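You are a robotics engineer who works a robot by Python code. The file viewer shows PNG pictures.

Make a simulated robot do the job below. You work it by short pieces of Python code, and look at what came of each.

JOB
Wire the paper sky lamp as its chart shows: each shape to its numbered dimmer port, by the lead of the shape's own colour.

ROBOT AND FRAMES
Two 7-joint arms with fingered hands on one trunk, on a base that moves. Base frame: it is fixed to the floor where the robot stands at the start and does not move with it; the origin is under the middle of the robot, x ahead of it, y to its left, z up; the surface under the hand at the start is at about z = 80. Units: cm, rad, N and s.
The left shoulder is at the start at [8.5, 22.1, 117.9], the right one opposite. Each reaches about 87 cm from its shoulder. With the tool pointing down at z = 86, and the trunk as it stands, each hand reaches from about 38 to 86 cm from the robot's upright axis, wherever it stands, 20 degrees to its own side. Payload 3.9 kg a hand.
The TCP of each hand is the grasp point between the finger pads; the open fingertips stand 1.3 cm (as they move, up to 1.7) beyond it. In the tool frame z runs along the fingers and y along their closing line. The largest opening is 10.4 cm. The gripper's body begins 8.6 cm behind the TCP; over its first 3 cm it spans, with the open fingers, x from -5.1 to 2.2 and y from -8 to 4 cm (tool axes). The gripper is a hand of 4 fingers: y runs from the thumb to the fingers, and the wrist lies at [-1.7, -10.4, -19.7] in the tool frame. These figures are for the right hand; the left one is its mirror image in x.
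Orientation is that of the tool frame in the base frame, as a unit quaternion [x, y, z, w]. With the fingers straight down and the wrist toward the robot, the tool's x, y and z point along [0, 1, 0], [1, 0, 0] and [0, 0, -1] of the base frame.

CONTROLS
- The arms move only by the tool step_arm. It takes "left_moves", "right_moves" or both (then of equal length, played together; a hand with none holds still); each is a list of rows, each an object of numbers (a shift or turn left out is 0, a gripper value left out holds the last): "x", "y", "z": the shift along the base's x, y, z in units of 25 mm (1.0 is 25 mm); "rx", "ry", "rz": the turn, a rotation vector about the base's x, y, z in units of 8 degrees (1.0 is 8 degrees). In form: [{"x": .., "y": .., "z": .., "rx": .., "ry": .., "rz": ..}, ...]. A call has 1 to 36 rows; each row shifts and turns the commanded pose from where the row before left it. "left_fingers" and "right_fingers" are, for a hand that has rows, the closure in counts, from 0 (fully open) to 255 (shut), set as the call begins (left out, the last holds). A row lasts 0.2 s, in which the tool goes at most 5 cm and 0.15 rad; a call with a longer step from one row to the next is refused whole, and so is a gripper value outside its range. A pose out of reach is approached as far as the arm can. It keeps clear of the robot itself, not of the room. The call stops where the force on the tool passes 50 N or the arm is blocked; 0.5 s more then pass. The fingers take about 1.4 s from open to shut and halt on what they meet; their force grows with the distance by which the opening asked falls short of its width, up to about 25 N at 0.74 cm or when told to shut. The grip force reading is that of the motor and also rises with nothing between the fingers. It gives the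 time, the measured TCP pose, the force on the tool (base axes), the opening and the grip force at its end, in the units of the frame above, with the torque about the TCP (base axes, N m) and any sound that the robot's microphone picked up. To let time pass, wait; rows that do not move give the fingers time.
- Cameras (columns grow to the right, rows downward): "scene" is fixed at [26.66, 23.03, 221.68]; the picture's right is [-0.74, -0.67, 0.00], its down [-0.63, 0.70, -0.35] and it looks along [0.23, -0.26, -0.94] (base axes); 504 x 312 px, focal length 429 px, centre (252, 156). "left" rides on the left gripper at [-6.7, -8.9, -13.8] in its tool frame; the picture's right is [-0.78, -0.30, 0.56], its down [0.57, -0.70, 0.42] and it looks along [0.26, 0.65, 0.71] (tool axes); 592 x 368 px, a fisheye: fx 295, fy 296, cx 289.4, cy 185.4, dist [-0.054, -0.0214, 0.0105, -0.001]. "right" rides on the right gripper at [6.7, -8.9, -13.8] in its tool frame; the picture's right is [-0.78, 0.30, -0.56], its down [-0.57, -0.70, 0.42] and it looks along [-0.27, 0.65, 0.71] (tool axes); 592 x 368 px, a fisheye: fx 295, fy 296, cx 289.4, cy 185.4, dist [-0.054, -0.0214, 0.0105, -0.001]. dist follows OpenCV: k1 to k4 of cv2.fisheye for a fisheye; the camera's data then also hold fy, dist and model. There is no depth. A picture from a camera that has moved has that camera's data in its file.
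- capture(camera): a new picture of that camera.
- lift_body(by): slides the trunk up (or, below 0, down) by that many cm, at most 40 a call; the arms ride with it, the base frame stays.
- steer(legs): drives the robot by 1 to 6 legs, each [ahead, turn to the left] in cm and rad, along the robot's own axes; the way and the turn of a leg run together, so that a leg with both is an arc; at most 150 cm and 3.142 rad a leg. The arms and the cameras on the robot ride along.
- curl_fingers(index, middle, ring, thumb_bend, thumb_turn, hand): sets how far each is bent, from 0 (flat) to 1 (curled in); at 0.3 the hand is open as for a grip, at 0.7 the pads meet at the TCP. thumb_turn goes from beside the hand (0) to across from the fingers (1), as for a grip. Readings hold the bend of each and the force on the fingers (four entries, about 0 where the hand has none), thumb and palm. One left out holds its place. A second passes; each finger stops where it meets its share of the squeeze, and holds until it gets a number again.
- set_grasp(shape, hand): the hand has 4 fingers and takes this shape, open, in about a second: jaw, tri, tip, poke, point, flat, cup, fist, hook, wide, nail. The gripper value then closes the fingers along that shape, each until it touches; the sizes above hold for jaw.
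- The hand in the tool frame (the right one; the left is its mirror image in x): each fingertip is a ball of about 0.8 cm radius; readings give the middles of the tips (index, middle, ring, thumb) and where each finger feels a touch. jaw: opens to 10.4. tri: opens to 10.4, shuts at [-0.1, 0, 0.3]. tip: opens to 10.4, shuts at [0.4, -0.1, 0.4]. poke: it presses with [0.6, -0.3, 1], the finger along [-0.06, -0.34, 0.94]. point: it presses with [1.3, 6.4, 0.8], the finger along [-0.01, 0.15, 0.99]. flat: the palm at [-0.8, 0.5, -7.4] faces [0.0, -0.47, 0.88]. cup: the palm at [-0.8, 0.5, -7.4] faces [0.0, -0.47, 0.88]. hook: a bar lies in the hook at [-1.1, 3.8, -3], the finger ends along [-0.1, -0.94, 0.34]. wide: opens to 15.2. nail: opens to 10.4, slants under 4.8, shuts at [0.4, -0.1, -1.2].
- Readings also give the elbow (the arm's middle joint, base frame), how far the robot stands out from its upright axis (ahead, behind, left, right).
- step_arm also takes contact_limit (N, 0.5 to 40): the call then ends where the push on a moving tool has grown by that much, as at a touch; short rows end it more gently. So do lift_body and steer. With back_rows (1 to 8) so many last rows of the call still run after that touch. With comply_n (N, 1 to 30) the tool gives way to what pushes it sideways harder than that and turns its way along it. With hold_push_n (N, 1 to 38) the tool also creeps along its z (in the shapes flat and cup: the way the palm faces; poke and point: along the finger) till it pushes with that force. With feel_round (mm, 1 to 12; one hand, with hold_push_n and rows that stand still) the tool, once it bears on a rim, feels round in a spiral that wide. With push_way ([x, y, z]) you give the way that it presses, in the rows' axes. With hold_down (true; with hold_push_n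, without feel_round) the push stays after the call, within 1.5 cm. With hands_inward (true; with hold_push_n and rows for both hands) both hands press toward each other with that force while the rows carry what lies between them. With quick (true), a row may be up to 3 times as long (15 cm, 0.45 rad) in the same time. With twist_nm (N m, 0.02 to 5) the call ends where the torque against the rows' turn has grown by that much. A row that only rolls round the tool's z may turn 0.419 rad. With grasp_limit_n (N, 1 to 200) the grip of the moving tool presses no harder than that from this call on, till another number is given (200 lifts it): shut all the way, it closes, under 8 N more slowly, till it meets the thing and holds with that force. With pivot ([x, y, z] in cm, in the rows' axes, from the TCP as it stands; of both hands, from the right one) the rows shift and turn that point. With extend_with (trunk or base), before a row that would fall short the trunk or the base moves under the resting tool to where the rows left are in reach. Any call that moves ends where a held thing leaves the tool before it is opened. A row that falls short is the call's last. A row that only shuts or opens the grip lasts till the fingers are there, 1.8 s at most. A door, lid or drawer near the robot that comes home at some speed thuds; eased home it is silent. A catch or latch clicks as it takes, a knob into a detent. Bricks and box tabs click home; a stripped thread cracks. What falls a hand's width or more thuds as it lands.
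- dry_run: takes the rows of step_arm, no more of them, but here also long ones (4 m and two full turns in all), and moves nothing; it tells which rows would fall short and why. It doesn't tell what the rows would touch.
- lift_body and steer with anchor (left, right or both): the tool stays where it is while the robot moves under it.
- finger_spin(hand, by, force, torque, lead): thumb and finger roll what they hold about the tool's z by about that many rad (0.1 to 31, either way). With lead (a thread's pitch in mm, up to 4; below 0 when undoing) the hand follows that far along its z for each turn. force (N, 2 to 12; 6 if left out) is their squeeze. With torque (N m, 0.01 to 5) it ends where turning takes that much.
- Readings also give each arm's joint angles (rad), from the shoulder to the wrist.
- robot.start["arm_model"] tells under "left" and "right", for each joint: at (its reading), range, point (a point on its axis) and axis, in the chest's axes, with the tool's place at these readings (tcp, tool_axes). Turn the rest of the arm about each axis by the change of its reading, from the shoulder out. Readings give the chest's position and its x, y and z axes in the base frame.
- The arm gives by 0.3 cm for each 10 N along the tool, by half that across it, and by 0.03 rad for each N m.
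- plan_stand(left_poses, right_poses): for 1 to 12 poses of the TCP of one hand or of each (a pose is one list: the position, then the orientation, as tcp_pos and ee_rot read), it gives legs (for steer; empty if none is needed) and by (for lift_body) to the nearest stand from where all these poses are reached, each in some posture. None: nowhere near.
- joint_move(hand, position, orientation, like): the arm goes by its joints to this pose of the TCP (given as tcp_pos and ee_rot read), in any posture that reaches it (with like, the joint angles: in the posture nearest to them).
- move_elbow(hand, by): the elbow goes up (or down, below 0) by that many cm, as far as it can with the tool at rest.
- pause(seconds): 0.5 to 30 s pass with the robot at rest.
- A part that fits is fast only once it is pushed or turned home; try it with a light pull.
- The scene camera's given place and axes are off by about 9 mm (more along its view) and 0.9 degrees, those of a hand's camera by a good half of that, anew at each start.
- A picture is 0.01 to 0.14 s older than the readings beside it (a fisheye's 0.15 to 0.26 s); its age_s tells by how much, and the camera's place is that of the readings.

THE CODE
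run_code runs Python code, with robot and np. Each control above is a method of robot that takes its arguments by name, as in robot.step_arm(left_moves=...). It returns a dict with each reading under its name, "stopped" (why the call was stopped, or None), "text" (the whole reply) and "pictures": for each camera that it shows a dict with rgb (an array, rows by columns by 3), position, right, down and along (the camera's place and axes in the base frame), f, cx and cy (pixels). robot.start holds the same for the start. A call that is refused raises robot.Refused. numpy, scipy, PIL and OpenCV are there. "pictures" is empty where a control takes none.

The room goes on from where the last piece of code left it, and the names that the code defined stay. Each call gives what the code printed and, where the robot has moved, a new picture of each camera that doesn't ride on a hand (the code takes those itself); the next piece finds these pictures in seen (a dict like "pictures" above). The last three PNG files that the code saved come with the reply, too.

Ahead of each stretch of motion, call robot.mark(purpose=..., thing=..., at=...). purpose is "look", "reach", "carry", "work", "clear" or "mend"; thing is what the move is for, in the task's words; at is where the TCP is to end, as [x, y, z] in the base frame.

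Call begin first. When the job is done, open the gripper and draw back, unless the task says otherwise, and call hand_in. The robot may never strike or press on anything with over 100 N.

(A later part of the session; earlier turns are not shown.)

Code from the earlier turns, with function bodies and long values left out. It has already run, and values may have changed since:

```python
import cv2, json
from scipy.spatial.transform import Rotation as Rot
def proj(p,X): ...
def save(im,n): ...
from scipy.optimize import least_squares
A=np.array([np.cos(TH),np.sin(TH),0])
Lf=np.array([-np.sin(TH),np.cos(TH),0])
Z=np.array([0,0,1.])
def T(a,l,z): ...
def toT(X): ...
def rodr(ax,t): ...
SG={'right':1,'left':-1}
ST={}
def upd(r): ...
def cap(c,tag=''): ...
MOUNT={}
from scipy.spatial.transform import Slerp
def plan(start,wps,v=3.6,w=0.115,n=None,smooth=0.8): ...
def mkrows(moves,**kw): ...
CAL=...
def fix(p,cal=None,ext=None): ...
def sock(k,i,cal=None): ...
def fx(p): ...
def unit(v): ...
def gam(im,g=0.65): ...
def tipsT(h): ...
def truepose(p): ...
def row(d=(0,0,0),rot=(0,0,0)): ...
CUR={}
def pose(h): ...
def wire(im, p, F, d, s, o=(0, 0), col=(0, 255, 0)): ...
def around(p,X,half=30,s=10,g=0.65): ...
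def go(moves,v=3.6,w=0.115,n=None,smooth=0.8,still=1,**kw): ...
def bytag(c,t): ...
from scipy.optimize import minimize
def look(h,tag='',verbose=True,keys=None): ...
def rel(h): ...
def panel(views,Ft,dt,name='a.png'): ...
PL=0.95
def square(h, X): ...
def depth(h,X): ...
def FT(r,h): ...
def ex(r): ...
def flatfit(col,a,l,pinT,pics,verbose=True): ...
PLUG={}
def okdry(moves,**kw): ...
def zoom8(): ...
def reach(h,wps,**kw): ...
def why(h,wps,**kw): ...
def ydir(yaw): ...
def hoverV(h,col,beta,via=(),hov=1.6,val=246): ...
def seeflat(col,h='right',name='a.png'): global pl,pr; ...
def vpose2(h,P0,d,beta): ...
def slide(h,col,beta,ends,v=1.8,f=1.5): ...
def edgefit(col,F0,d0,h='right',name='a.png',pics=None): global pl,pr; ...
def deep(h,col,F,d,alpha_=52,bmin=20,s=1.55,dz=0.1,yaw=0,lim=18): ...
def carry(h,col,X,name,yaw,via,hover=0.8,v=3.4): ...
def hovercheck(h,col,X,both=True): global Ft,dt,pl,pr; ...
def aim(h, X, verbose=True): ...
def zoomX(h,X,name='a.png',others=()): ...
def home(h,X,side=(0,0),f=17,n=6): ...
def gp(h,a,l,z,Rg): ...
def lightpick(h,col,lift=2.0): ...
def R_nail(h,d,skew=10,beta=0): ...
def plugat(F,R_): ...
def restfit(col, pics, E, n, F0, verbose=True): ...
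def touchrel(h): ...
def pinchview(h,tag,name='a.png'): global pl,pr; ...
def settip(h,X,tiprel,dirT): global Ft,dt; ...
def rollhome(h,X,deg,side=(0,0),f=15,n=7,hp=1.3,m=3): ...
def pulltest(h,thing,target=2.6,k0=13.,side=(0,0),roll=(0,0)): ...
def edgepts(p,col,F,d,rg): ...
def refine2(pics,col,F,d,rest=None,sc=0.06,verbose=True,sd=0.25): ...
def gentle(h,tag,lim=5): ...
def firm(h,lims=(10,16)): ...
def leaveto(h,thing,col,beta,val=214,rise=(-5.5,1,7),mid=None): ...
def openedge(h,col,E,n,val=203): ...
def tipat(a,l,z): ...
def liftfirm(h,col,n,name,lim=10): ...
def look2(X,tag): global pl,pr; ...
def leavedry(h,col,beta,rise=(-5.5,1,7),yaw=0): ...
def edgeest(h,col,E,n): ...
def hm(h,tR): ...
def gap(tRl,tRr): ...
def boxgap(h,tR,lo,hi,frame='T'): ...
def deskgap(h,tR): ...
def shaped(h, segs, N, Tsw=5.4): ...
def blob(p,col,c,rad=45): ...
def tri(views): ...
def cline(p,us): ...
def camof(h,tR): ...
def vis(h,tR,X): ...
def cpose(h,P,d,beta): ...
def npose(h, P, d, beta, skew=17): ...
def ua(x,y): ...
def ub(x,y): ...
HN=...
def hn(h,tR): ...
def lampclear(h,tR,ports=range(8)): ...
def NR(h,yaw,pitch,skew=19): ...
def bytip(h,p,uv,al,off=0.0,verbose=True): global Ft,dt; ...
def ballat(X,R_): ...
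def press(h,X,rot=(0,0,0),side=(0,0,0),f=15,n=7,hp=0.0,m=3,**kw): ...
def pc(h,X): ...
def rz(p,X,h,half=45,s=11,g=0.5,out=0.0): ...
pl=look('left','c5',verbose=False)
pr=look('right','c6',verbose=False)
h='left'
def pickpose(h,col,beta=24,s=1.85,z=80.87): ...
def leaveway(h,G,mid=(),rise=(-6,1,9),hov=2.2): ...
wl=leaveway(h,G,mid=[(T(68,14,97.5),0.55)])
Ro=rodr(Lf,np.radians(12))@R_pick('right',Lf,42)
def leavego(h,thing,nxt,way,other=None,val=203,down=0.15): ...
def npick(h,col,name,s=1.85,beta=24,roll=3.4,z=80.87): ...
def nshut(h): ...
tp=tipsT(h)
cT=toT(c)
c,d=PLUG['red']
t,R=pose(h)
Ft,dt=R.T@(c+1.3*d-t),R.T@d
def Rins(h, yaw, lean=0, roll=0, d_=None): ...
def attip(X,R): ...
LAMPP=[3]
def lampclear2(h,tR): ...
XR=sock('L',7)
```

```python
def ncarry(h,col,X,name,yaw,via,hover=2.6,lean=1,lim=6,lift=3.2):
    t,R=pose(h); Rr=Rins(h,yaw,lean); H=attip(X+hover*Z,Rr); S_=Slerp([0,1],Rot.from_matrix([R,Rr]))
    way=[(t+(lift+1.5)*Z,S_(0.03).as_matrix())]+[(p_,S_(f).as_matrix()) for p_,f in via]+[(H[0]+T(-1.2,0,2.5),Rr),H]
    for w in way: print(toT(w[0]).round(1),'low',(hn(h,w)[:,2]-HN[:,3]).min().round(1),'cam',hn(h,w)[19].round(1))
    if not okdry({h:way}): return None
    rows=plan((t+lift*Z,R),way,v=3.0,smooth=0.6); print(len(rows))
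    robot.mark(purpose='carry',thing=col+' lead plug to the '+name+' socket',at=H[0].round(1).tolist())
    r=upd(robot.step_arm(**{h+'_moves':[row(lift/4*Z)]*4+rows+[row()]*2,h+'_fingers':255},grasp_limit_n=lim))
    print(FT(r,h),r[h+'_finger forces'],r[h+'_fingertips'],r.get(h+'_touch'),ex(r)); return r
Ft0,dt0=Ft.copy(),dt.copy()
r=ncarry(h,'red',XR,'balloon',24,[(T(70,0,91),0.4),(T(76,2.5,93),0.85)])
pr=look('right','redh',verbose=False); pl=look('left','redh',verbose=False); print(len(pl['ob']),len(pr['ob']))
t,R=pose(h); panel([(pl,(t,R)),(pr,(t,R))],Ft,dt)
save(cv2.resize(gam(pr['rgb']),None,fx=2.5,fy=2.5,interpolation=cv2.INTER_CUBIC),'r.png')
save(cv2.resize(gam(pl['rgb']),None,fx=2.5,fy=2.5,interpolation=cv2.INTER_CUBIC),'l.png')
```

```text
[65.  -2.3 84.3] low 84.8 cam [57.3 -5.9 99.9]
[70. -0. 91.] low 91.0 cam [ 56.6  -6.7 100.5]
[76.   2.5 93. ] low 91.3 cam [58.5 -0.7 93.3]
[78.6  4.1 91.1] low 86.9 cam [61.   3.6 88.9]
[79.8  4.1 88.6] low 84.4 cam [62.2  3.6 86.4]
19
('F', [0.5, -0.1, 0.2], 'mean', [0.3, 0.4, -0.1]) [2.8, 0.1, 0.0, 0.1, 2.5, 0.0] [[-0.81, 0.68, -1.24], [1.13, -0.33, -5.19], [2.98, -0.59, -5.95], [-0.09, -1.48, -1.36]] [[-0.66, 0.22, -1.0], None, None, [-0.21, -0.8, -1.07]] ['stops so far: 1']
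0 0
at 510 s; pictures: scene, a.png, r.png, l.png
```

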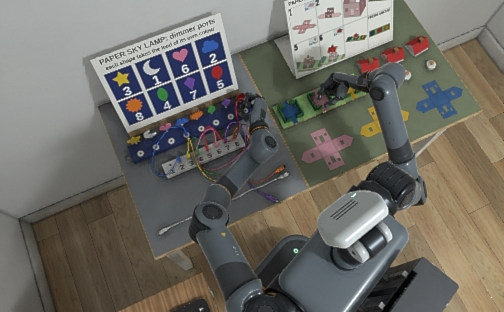

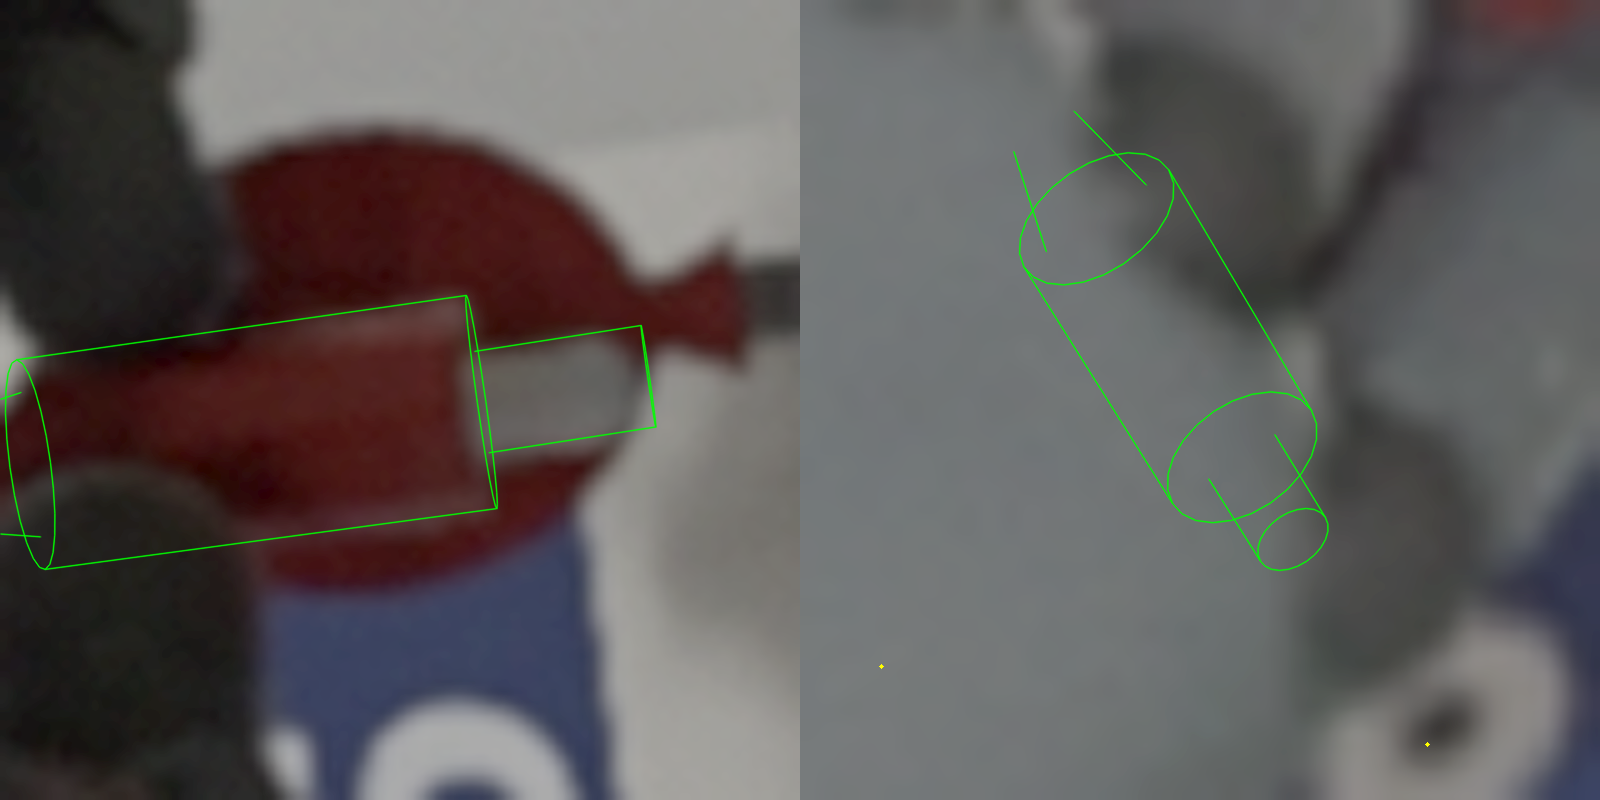

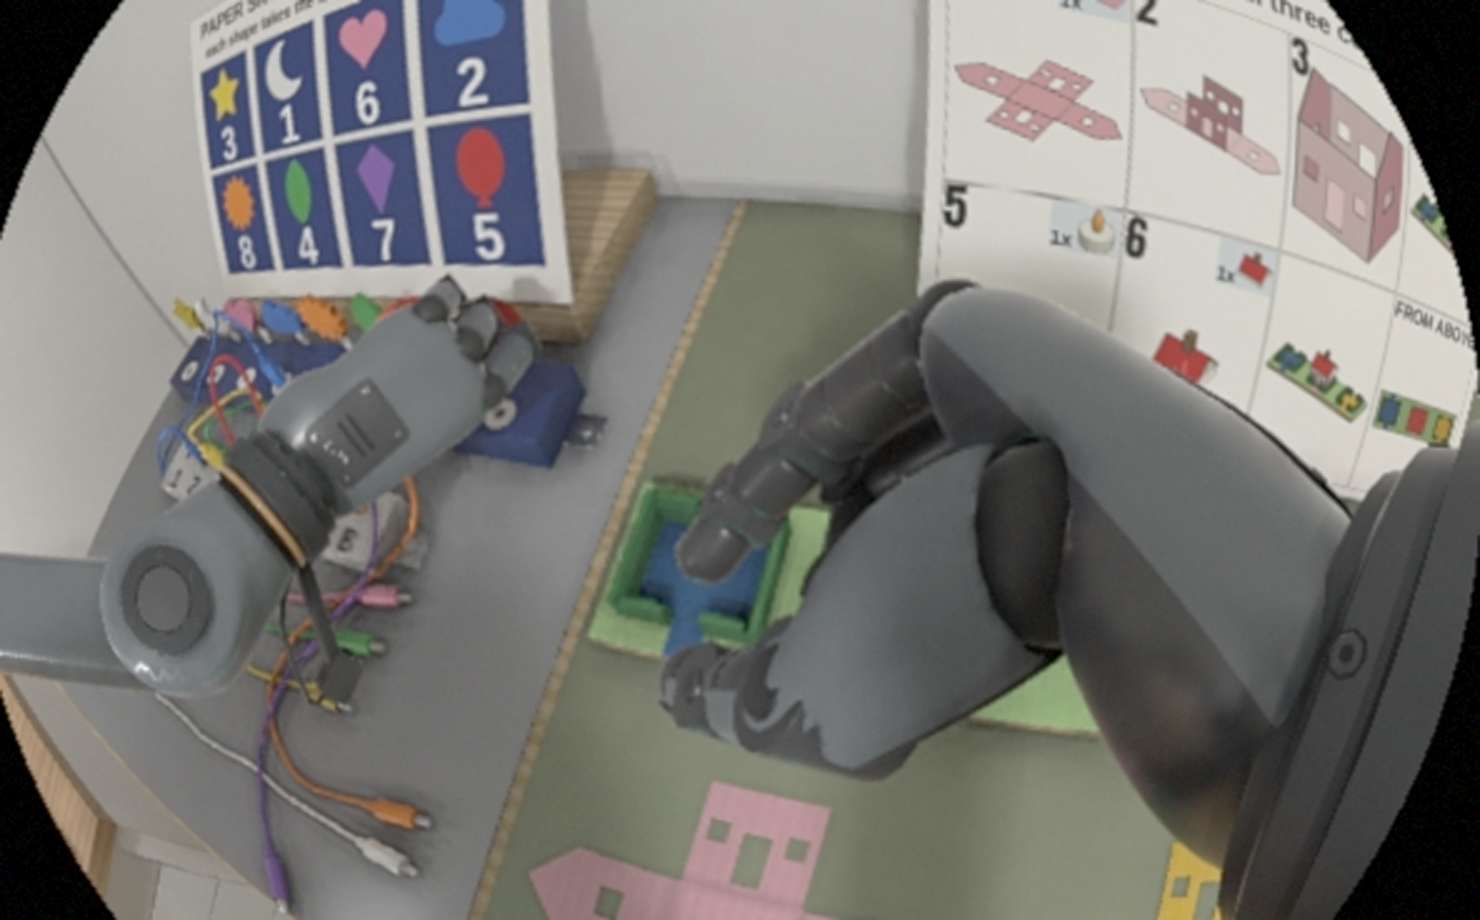

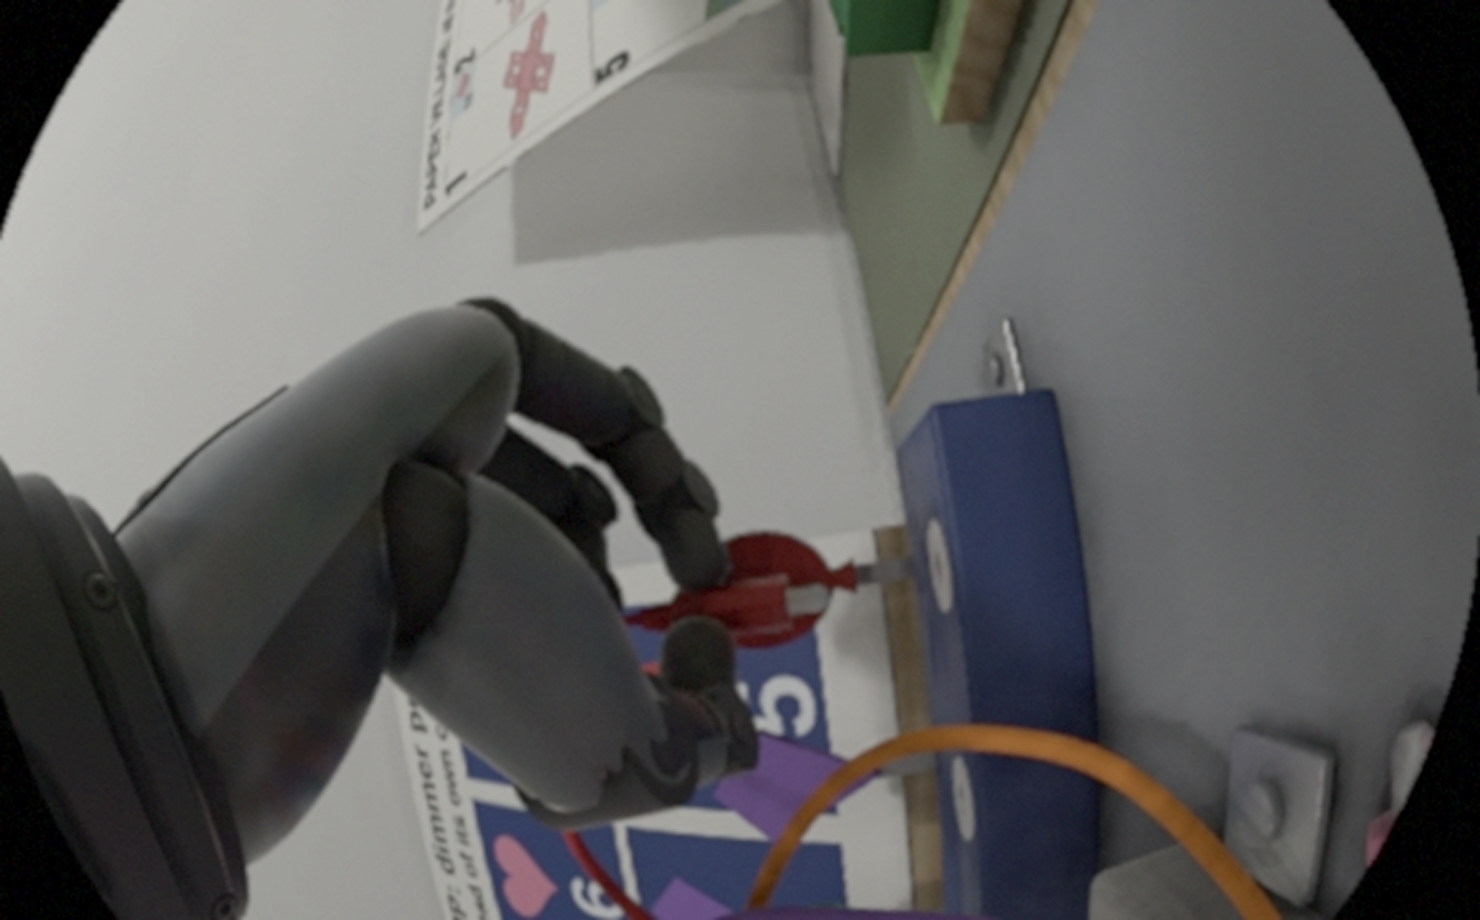

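```python
def ringview(p,X,half=48,s=14,g=0.6,r=1.05,up=1.6):
    a,o,s=around(p,X+up*Z,half,s,g); b=a.copy(); an=np.linspace(0,2*np.pi,49); C=np.cos(an)[:,None]*A+np.sin(an)[:,None]*Lf
    for rr in (r,0.33):
        cv2.polylines(b,[np.round(((proj(fx(p),X+rr*C)-o+.5)*s-.5)*16).astype(np.int32)],False,(255,255,0),1,cv2.LINE_AA,4)
    t,R=pose(p['cam']); wire(b,p,t+R@Ft,R@dt,s,o); k=-1 if p['cam']=='left' else 1
    return np.rot90(a,k),np.rot90(b,k)
a,b=ringview(pl,XR,half=44,s=11,up=2.2); save(np.concatenate([a,b],1),'a.png')
a,o,s=around(pr,XR,12,30,0.7); an=np.linspace(0,2*np.pi,49); C=np.cos(an)[:,None]*A+np.sin(an)[:,None]*Lf
q=bytag('right','c6'); a,o,s=around(q,XR,15,25,0.8)
for rr in (1.05,0.33): cv2.polylines(a,[np.round(((proj(fx(q),XR+rr*C)-o+.5)*s-.5)*16).astype(np.int32)],False,(255,255,0),1,cv2.LINE_AA,4)
save(a,'b.png')
print(depth(h,XR), toT(pose(h)[1]@dt).round(3))
```

```text
[0.1  0.17 2.38] [-0.015 -0.01  -1.   ]
at 510 s; pictures: a.png, b.png
```

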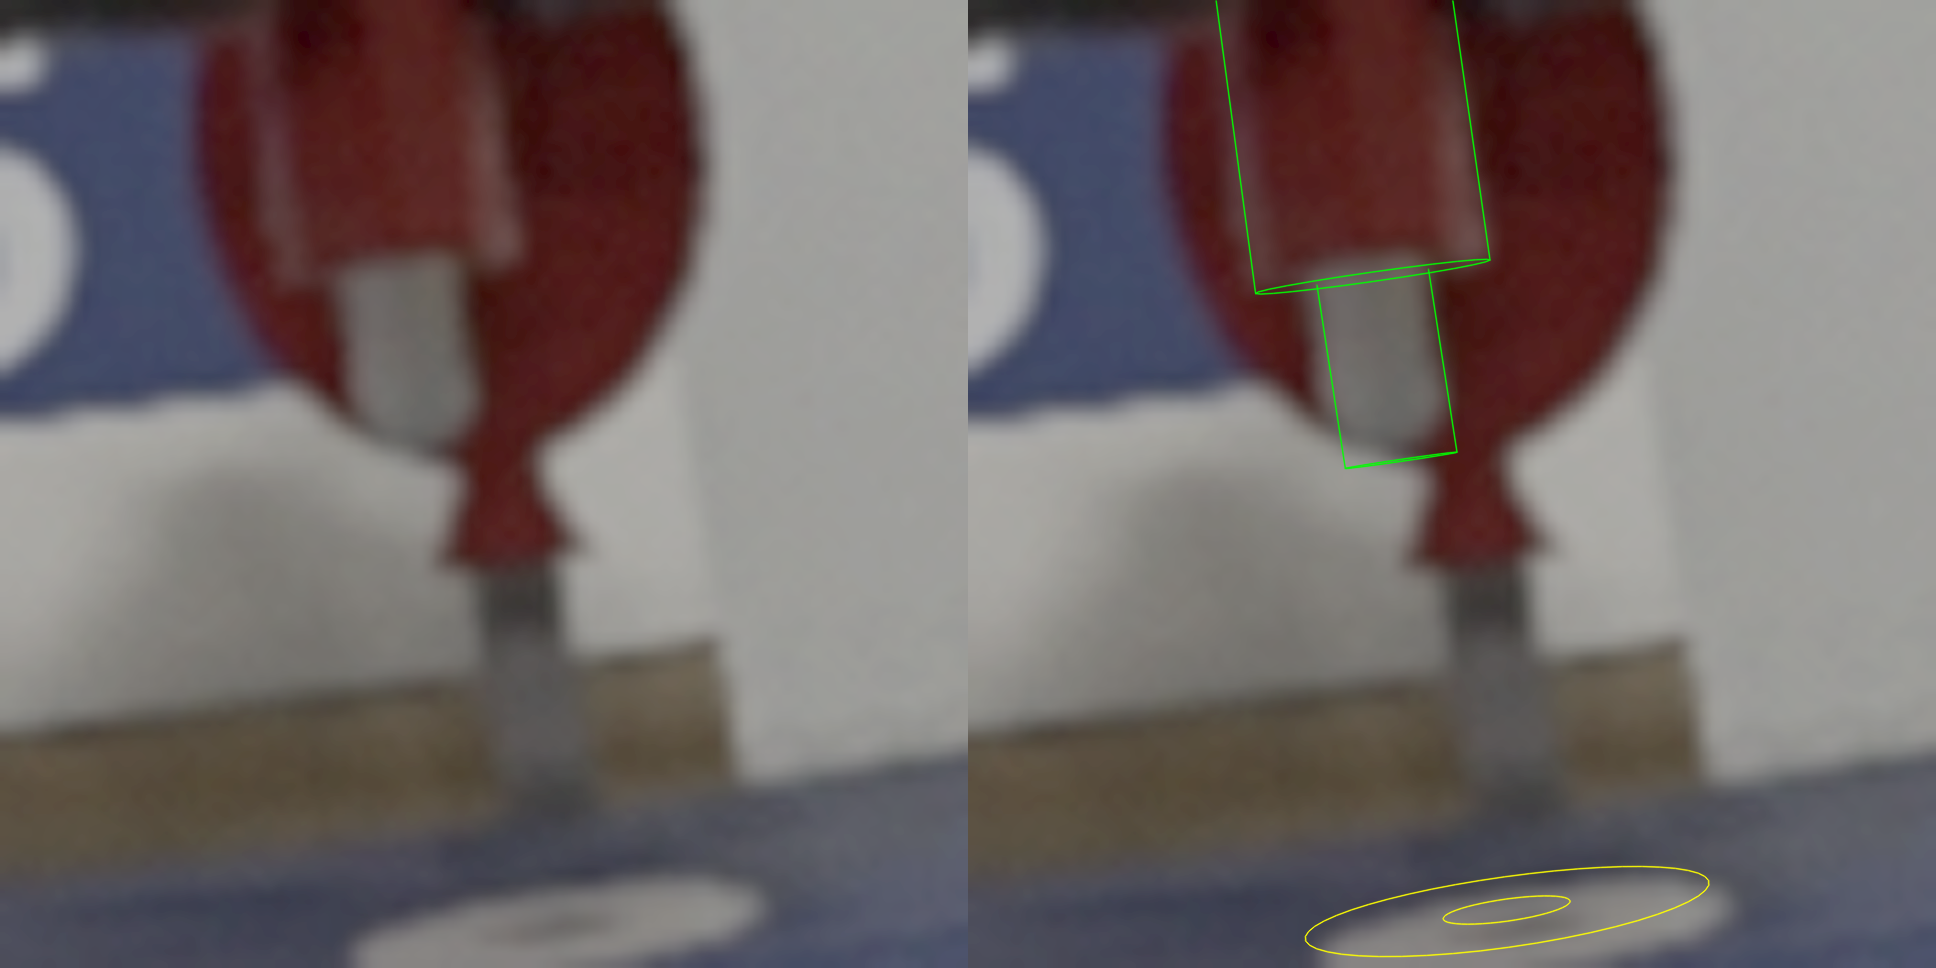

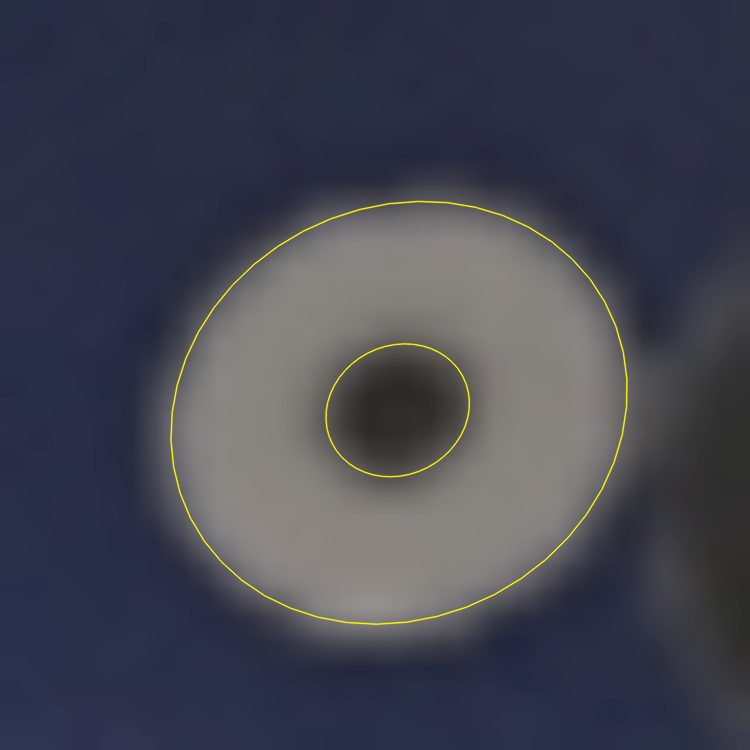

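```python
def rays(q,U,V):
    x=(U-q['cx'])/q['f']; y=(V-q['cy'])/q['fy']; k=q['dist']; td=np.hypot(x,y); t=td.copy()
    for _ in range(8):
        t2=t*t; t-=(t*(1+k[0]*t2+k[1]*t2**2+k[2]*t2**3+k[3]*t2**4)-td)/(1+3*k[0]*t2+5*k[1]*t2**2+7*k[2]*t2**3+9*k[3]*t2**4)
    s=np.sin(t)/np.maximum(td,1e-9); return (x*s)[...,None]*q['right']+(y*s)[...,None]*q['down']+np.cos(t)[...,None]*q['along']
def ringobs(p,i):
    X=sock('L',i); q=fx(p); u0,v0=proj(q,X); an=np.linspace(0,2*np.pi,24); E=proj(q,X+1.1*(np.cos(an)[:,None]*A+np.sin(an)[:,None]*Lf))
    lo=np.floor(E.min(0)).astype(int)-8; hi=np.ceil(E.max(0)).astype(int)+9
    if lo.min()<0 or hi[0]>591 or hi[1]>367: return None
    k=4; U,V=np.meshgrid(lo[0]+(np.arange((hi[0]-lo[0])*k)+.5)/k-.5,lo[1]+(np.arange((hi[1]-lo[1])*k)+.5)/k-.5)
    D=rays(q,U,V); s=(X[2]-q['position'][2])/np.minimum(D[...,2],-1e-6); rr=np.linalg.norm((q['position']+s[...,None]*D-X)[...,:2],axis=2)
    M=cv2.GaussianBlur(((rr<1.08)*1.0-(rr<0.3)*0.8).astype(np.float32),(0,0),0.9*k); W=cv2.dilate((rr<1.08).astype(np.uint8),cv2.getStructuringElement(cv2.MORPH_ELLIPSE,(2*k+5,2*k+5)))>0
    W[1::2]=False; W[:,1::2]=False; m=M[W]; m=(m-m.mean())/m.std(); uu,vv=U[W],V[W]; g=p['rgb'][...,:2].astype(np.float32).min(2)
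    def sc(d):
        w=cv2.remap(g,(uu+d[0]).astype(np.float32)[None],(vv+d[1]).astype(np.float32)[None],cv2.INTER_CUBIC)[0]; return (w-w.mean())@m/len(m)/w.std()
    G=[(a,b) for a in np.arange(-5,5.1,0.5) for b in np.arange(-5,5.1,0.5)]; d0=np.array(G[int(np.argmax([sc(d) for d in G]))])
    G=[d0+[a,b] for a in np.arange(-.5,.51,0.0625) for b in np.arange(-.5,.51,0.0625)]; S_=[sc(d) for d in G]; d=G[int(np.argmax(S_))]
    return np.array([u0,v0])+d,max(S_),d
def ringloc(h,tag,thr=0.93):
    p=cap(h,tag); p['ext']=np.zeros(6); p['ob']=[]; ob=[]
    for i in range(8):
        o=ringobs(p,i)
        if o: print('ring',i,o[2].round(2),'%.3f'%o[1])
        if o and o[1]>thr: ob.append((i,o[0]))
    if ob:
        X=np.array([sock('L',i) for i,_ in ob]); uv=np.array([u for _,u in ob])
        s=least_squares(lambda e:np.r_[((proj(fix(p,ext=e),X)-uv)/0.25).ravel(),e/([0.1]*3+[0.002]*3)],np.zeros(6),loss='soft_l1',x_scale=[.1]*3+[.002]*3); p['ext']=s.x
        print('res',(proj(fx(p),X)-uv).round(2).tolist())
    t,R=truepose(p); p['est']=(t,R); CUR[h]=(ST['time_s'],(t,R)); print('true - reading',toT(t-np.array(ST[h+'_tcp_pos'])).round(2)); return p
def gradfit(h,p,Ft,dt,out=0.0):
    # plug outline by colour steps alone: shift along, shift across and turn in the picture
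    t,R=pose(h); q=fx(p); im=cv2.resize(cv2.GaussianBlur(p['rgb'].astype(np.float32),(0,0),0.4),None,fx=4,fy=4,interpolation=cv2.INTER_CUBIC)
    tp=np.array(ST[h+'_fingertips']); e=unit(tp[0]-tp[3]); f=unit(np.cross(dt,e)); f=f*np.sign(f[2]); Ft=Ft+out*f
    vw=unit(Ft-R.T@(q['position']-t)); b1=unit(np.cross(dt,vw))
    def un(x): return Ft+x[0]*dt+x[1]*b1,unit(dt+x[2]*b1)
    def pts(x):
        F,d=un(x); b=np.cross(d,vw); b/=np.linalg.norm(b); P=[];N=[]
        for sg in(1,-1):
            for s_ in np.linspace(-1.1,-0.12,7): P.append(F+s_*d+sg*(0.59+x[3])*b); N.append(b)
            for s_ in np.linspace(0.12,0.68,6): P.append(F+s_*d+sg*(0.3+x[4])*b); N.append(b)
            for s_ in (0.08,0.2,0.42,0.5): P.append(F+sg*s_*b-(0.3*vw if s_<0.3 else 0)+(0.3*vw@d)*d*(s_<0.3)); N.append(d)
        P=np.array(P); N=np.array(N); uv=proj(q,t+P@R.T); n=proj(q,t+(P+0.01*N)@R.T)-uv; return uv,n/np.linalg.norm(n,axis=1)[:,None]
    def S(uv): uv=uv*4+1.5; return cv2.remap(im,uv[None,:,0].astype(np.float32),uv[None,:,1].astype(np.float32),cv2.INTER_LINEAR)[0]
    def cost(x,w):
        uv,n=pts(x); return -np.sum(np.sqrt(np.linalg.norm(S(uv+w*n)-S(uv-w*n),axis=1)+4))*0.8+0.5*np.sum((x/[.2,.15,.08,.03,.02])**2)
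    x=np.zeros(5)
    for w in (2,1.2,0.7): x=minimize(cost,x,args=(w,),method='Nelder-Mead',options=dict(initial_simplex=np.vstack([x,x+np.diag([.04,.04,.02,.01,.01])*w]),xatol=2e-3,fatol=2e-3,maxfev=600)).x
    print('gradfit',x.round(3)); return un(x)
pl=ringloc('left','redh2')
Ft,dt=gradfit(h,pl,Ft0,dt0,out=0.08)
print(depth(h,XR), toT(pose(h)[1]@dt).round(3)); rel(h)
a,b=ringview(pl,XR,half=48,s=10,up=2.0,r=1.08); save(np.concatenate([a,b],1),'a.png')
```

```text
ring 6 [ 0.94 -0.88] 0.967
ring 7 [ 0.88 -2.31] 0.967
res [[0.04, -0.13], [-0.05, 0.15]]
true - reading [0.1  0.05 0.17]
gradfit [-0.031  0.    -0.013  0.045  0.003]
[0.31 0.3  2.5 ] [-0.015  0.004 -1.   ]
pinch behind front 1.91, axis offset along closing 0.13, outward 0.39, angle to closing 2.8, alpha 65.8
at 510 s; pictures: a.png
```

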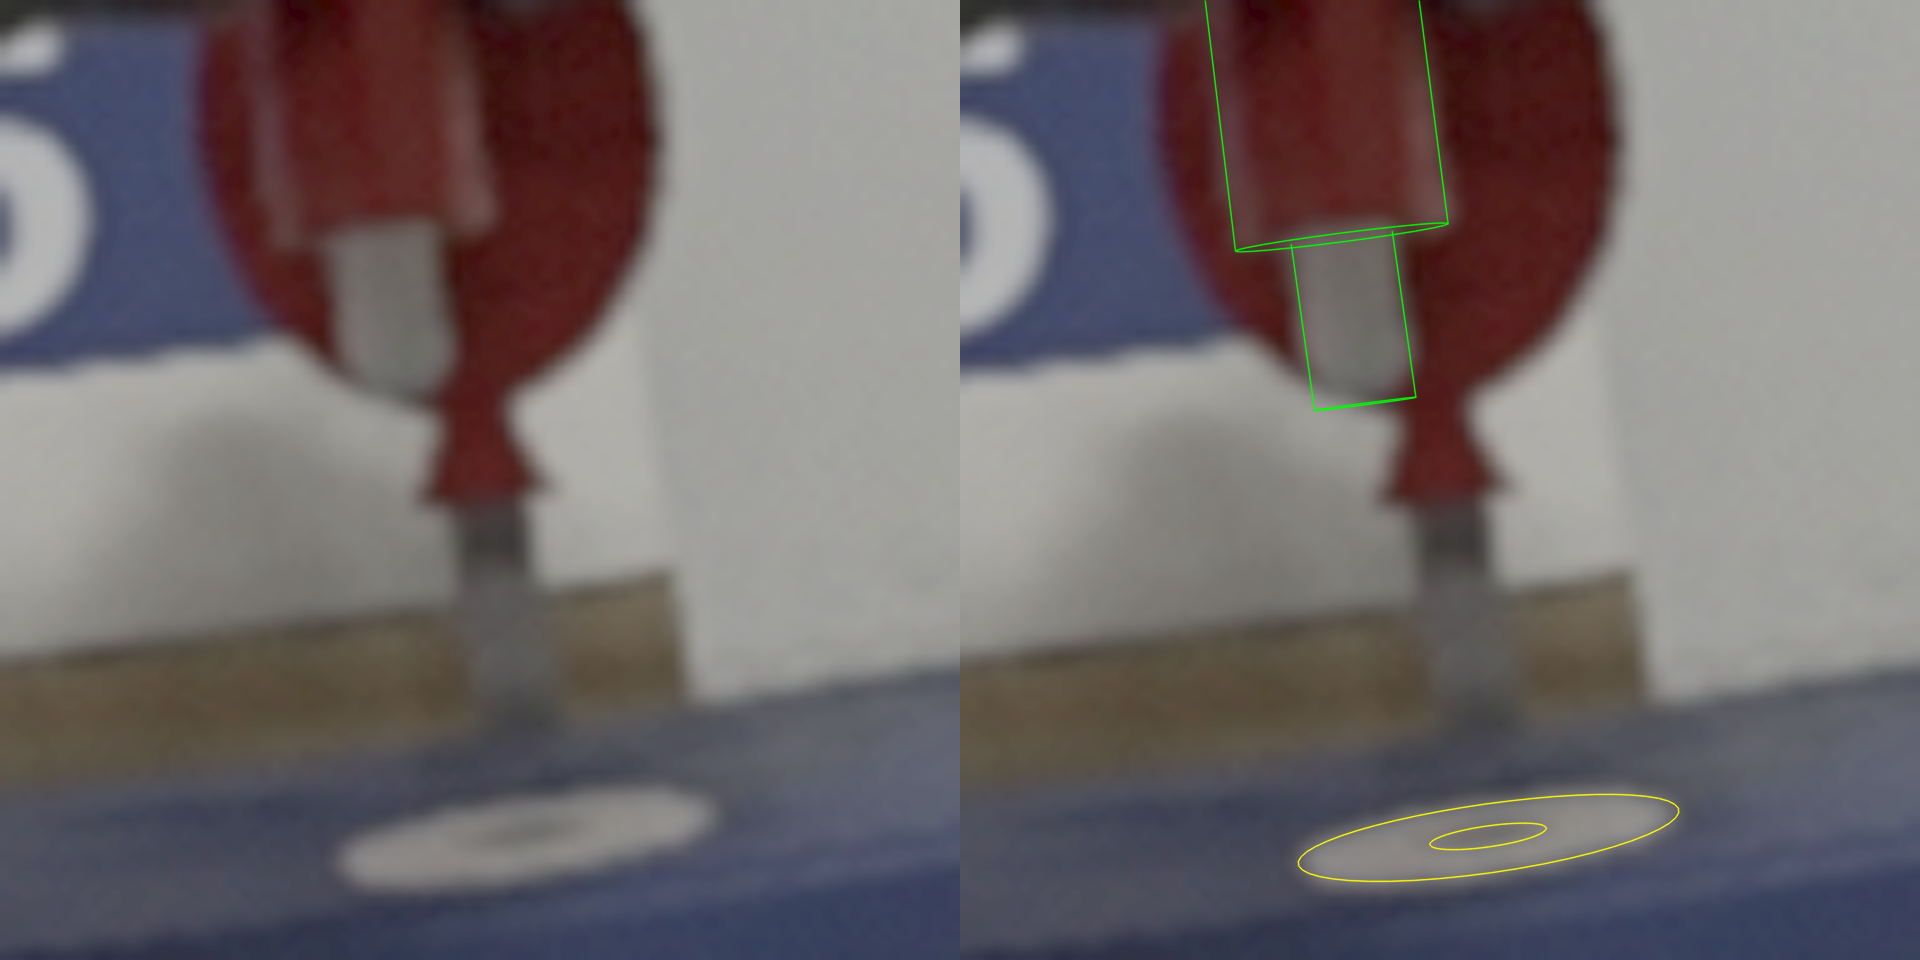

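```python
def nenter(h,X,thing,lean=0.0,n=4):
    G=square(h,X+0.2*Z)
    robot.mark(purpose='work',thing=thing,at=(G[0]-1.1*Z).round(1).tolist())
    t,R=pose(h); a=mkrows({h:[(G[0]+0.5*Z,G[1]),G]},v=0.45,w=0.06,smooth=0.5)[h+'_moves']
    r=upd(robot.step_arm(**{h+'_moves':a+[row(T(0,0,-0.18))]*n+[row()]},contact_limit=2.5))
    print('enter',depth(h,X),FT(r,h),r[h+'_finger forces'],r[h+'_fingertips'][0],r[h+'_fingertips'][3],ex(r)); return r
r=nenter(h,XR,'red lead plug into the balloon socket')
pl=look('left','red1',verbose=False); rz(pl,XR,h,out=0.45)
```

```text
enter [-0.25 -0.08 -0.51] ('F', [0.0, -1.1, -0.2], 'mean', None) [3.5, 0.0, 0.0, 0.0, 3.2, 0.1] [-0.81, 0.68, -1.24] [0.0, -1.5, -1.29] ['stops so far: 1', "stopped in row 12 (left hand): the force on the tool changed by as much as was asked; the commanded pose now lies on the row's line, as far along as the tool got"]
at 513 s; pictures: scene, a.png
```

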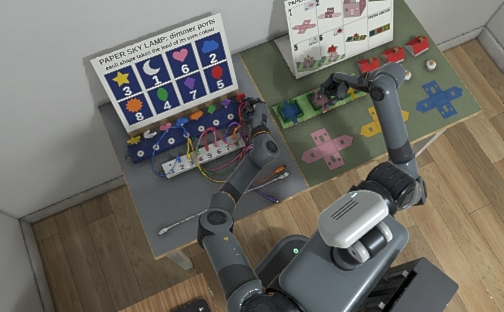

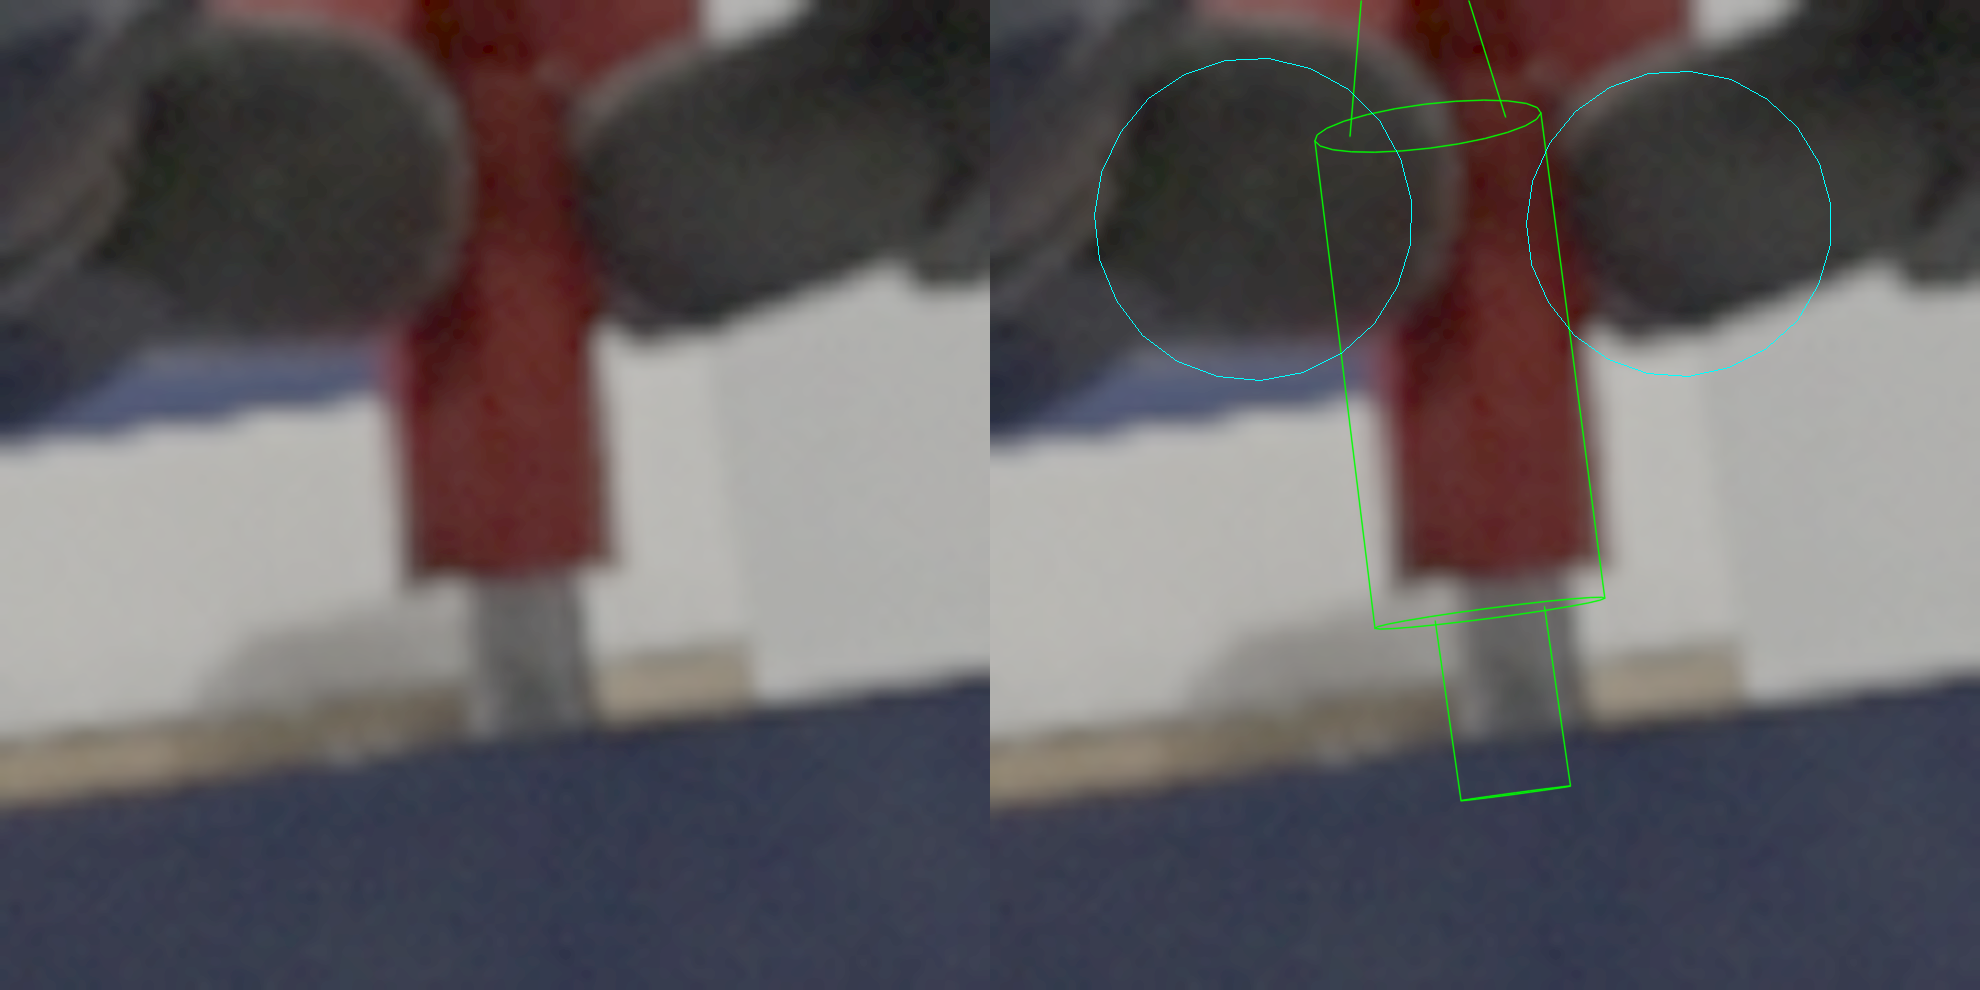

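```python
OFF=T(0.1,0.05,0.19)
def side(h,X,tag,name='a.png',out=0.0,prev=None):
    # own camera's level view: gap under the plug's front and its lean across the view
    global pl,pr
    p=cap(h,tag); t0,R0_=np.array(ST[h+'_tcp_pos'],float),Rot.from_quat(ST[h+'_ee_rot']).as_matrix(); te=t0+OFF
    d=CAL[h]; Rm=MOUNT[h][1]@Rot.from_rotvec(d[3:]).as_matrix(); tm=MOUNT[h][0]+MOUNT[h][1]@d[:3]
    Rc=np.c_[p['right'],p['down'],p['along']]; U,_,Vt=np.linalg.svd(Rc); Rc=U@Vt
    p['ext']=np.r_[Rc.T@(te+R0_@tm-p['position']),Rot.from_matrix(Rc.T@R0_@Rm).as_rotvec()]-d; p['ob']=[]; p['est']=(te,R0_); CUR[h]=(ST['time_s'],p['est'])
    if h=='left': pl=p
    else: pr=p
    q=fx(p); v=unit((X-q['position'])*[1,1,0]); rt=np.cross(v,Z); s=150
    xs=(np.arange(4*s)+.5)/s-2; zs=4.2-(np.arange(5*s)+.5)/s
    uv=proj(q,X+xs[None,:,None]*rt+zs[:,None,None]*Z).astype(np.float32); im=gam(cv2.remap(p['rgb'],uv[...,0],uv[...,1],cv2.INTER_CUBIC),0.55).copy(); b=im.copy()
    for x in(-0.58,0.58): cv2.line(b,(int((x+2)*s),0),(int((x+2)*s),5*s),(0,255,0),1)
    for z in(0,0.5,1,2,3): cv2.line(b,(0,int((4.2-z)*s)),(4*s,int((4.2-z)*s)),(255,255,0),1); cv2.putText(b,f'{z}',(3,int((4.2-z)*s)-3),0,0.6,(255,255,0),1)
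    save(np.concatenate([im,b],1),name); print('view',toT(v).round(2),'right',toT(rt).round(2),'cam z %.2f'%q['position'][2],'pc',pc(h,X),'tips',ST[h+'_fingertips'][0],ST[h+'_fingertips'][3])
    return v,rt
r=press(h,XR,side=T(0.08,0,0),f=5,n=6,m=2,left_fingers=255,grasp_limit_n=10)
v,rt=side(h,XR,'red2')
```

```text
press [-0.12 -0.2  -0.55] F(T) [ 0.5 -0.9  3.8] [ 0.8 -0.8  4.9] [10.2, 0.1, 0.0, 0.0, 8.9, 0.0] []
view [1.   0.04 0.  ] right [ 0.04 -1.    0.  ] cam z 82.98 pc [-0.32 -0.28  2.58] tips [-0.76, 0.76, -1.13] [0.0, -1.28, -1.38]
at 515 s; pictures: scene, a.png
```

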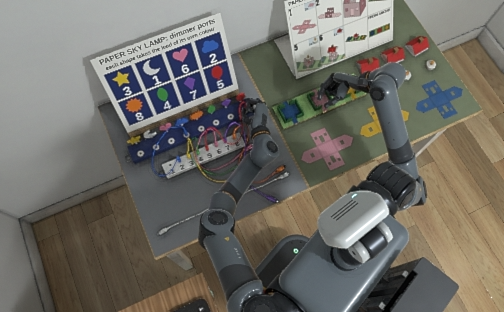

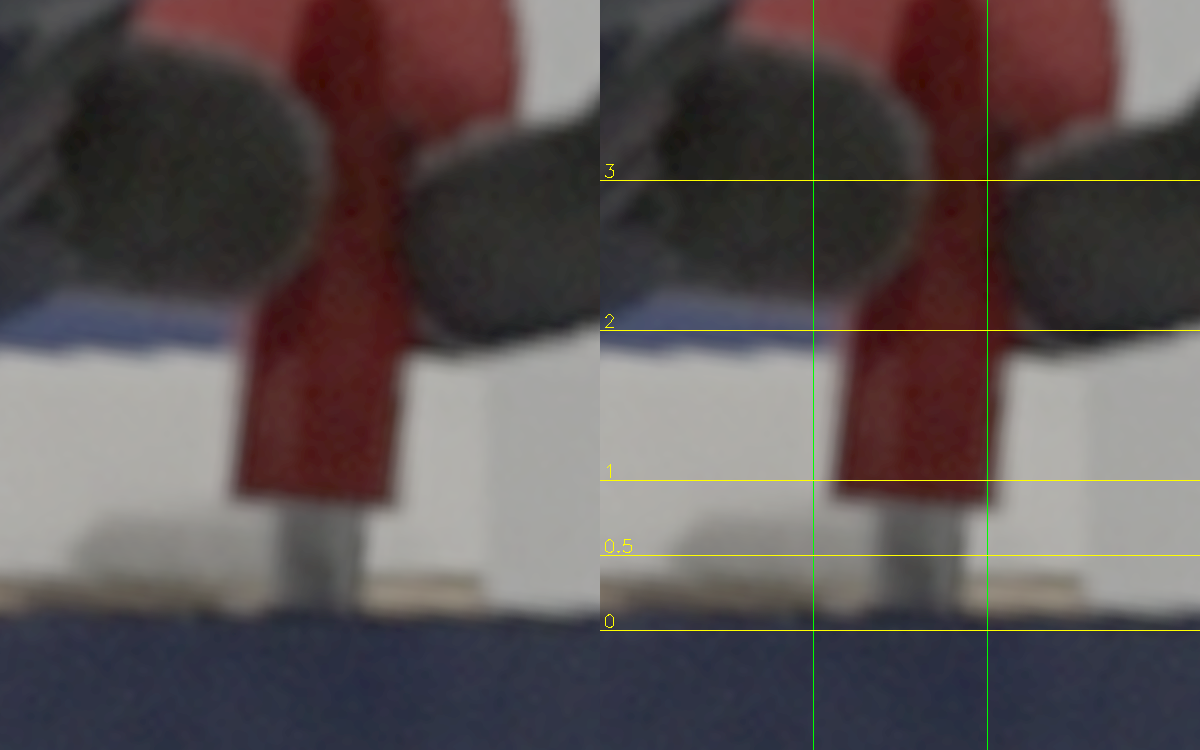

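```python
r=press(h,XR,rot=T(-5,0,0),f=12,hp=-0.2,n=8,m=2)
v,rt=side(h,XR,'red3')
```

```text
press [-0.07 -0.19 -1.11] F(T) [ 0.3 -0.7  7.8] [ 0.6 -0.3  8.3] [10.5, 0.0, 0.1, 0.1, 8.8, 0.1] []
view [1.   0.04 0.  ] right [ 0.04 -1.    0.  ] cam z 82.42 pc [-0.27  0.04  2.09] tips [-0.76, 0.76, -1.13] [0.18, -1.29, -1.38]
at 516 s; pictures: scene, a.png
```

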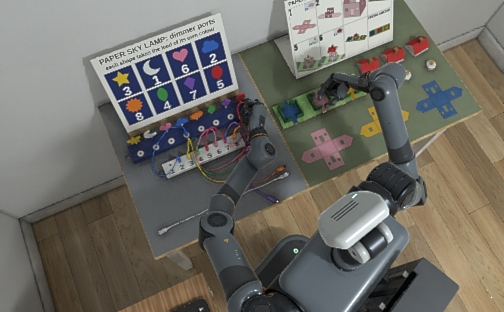

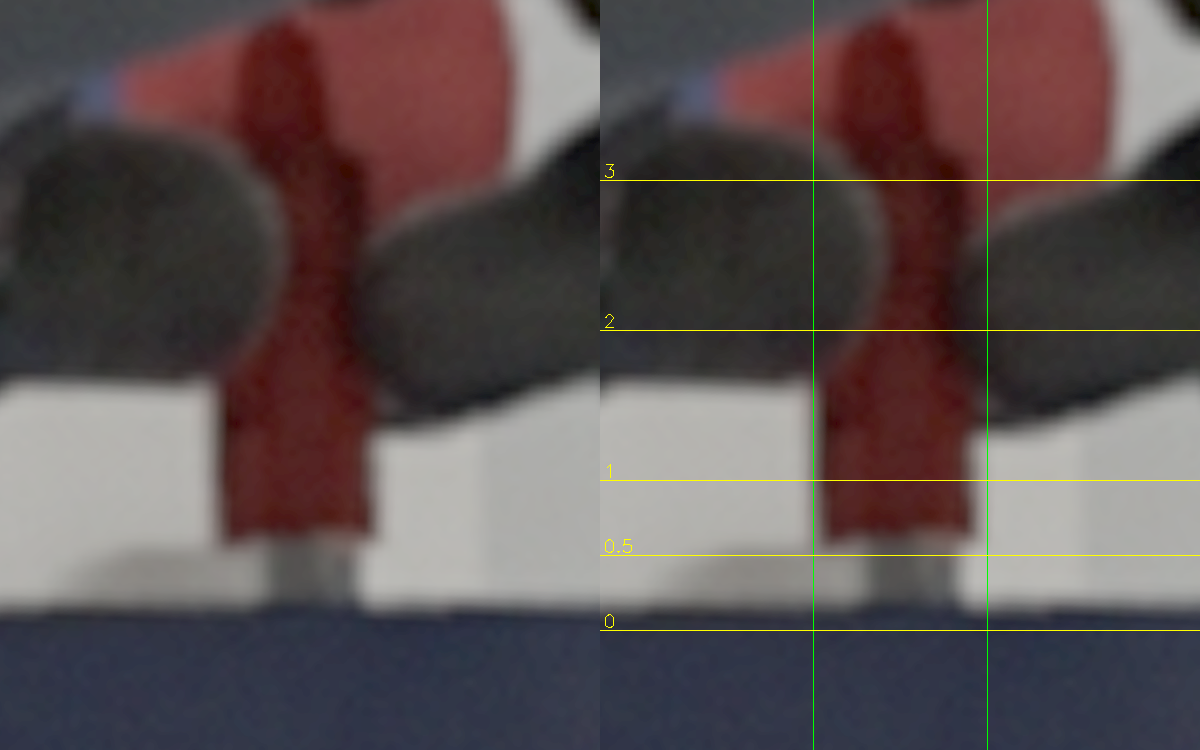

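```python
r=press(h,XR,rot=T(-1.5,0,0),f=12,hp=-0.2,n=7,m=3,left_fingers=255,grasp_limit_n=15)
v,rt=side(h,XR,'red4')
```

```text
press [-0.07 -0.23 -1.62] F(T) [ 0.1 -0.9  8.2] [ 0.2 -0.6  8.1] [15.1, 0.0, 0.0, 0.0, 13.1, 0.0] ['heard: snap']
view [1.   0.05 0.  ] right [ 0.05 -1.    0.  ] cam z 81.92 pc [-0.2   0.07  1.66] tips [-0.76, 0.76, -1.13] [0.35, -1.19, -1.34]
at 518 s; pictures: scene, a.png
```

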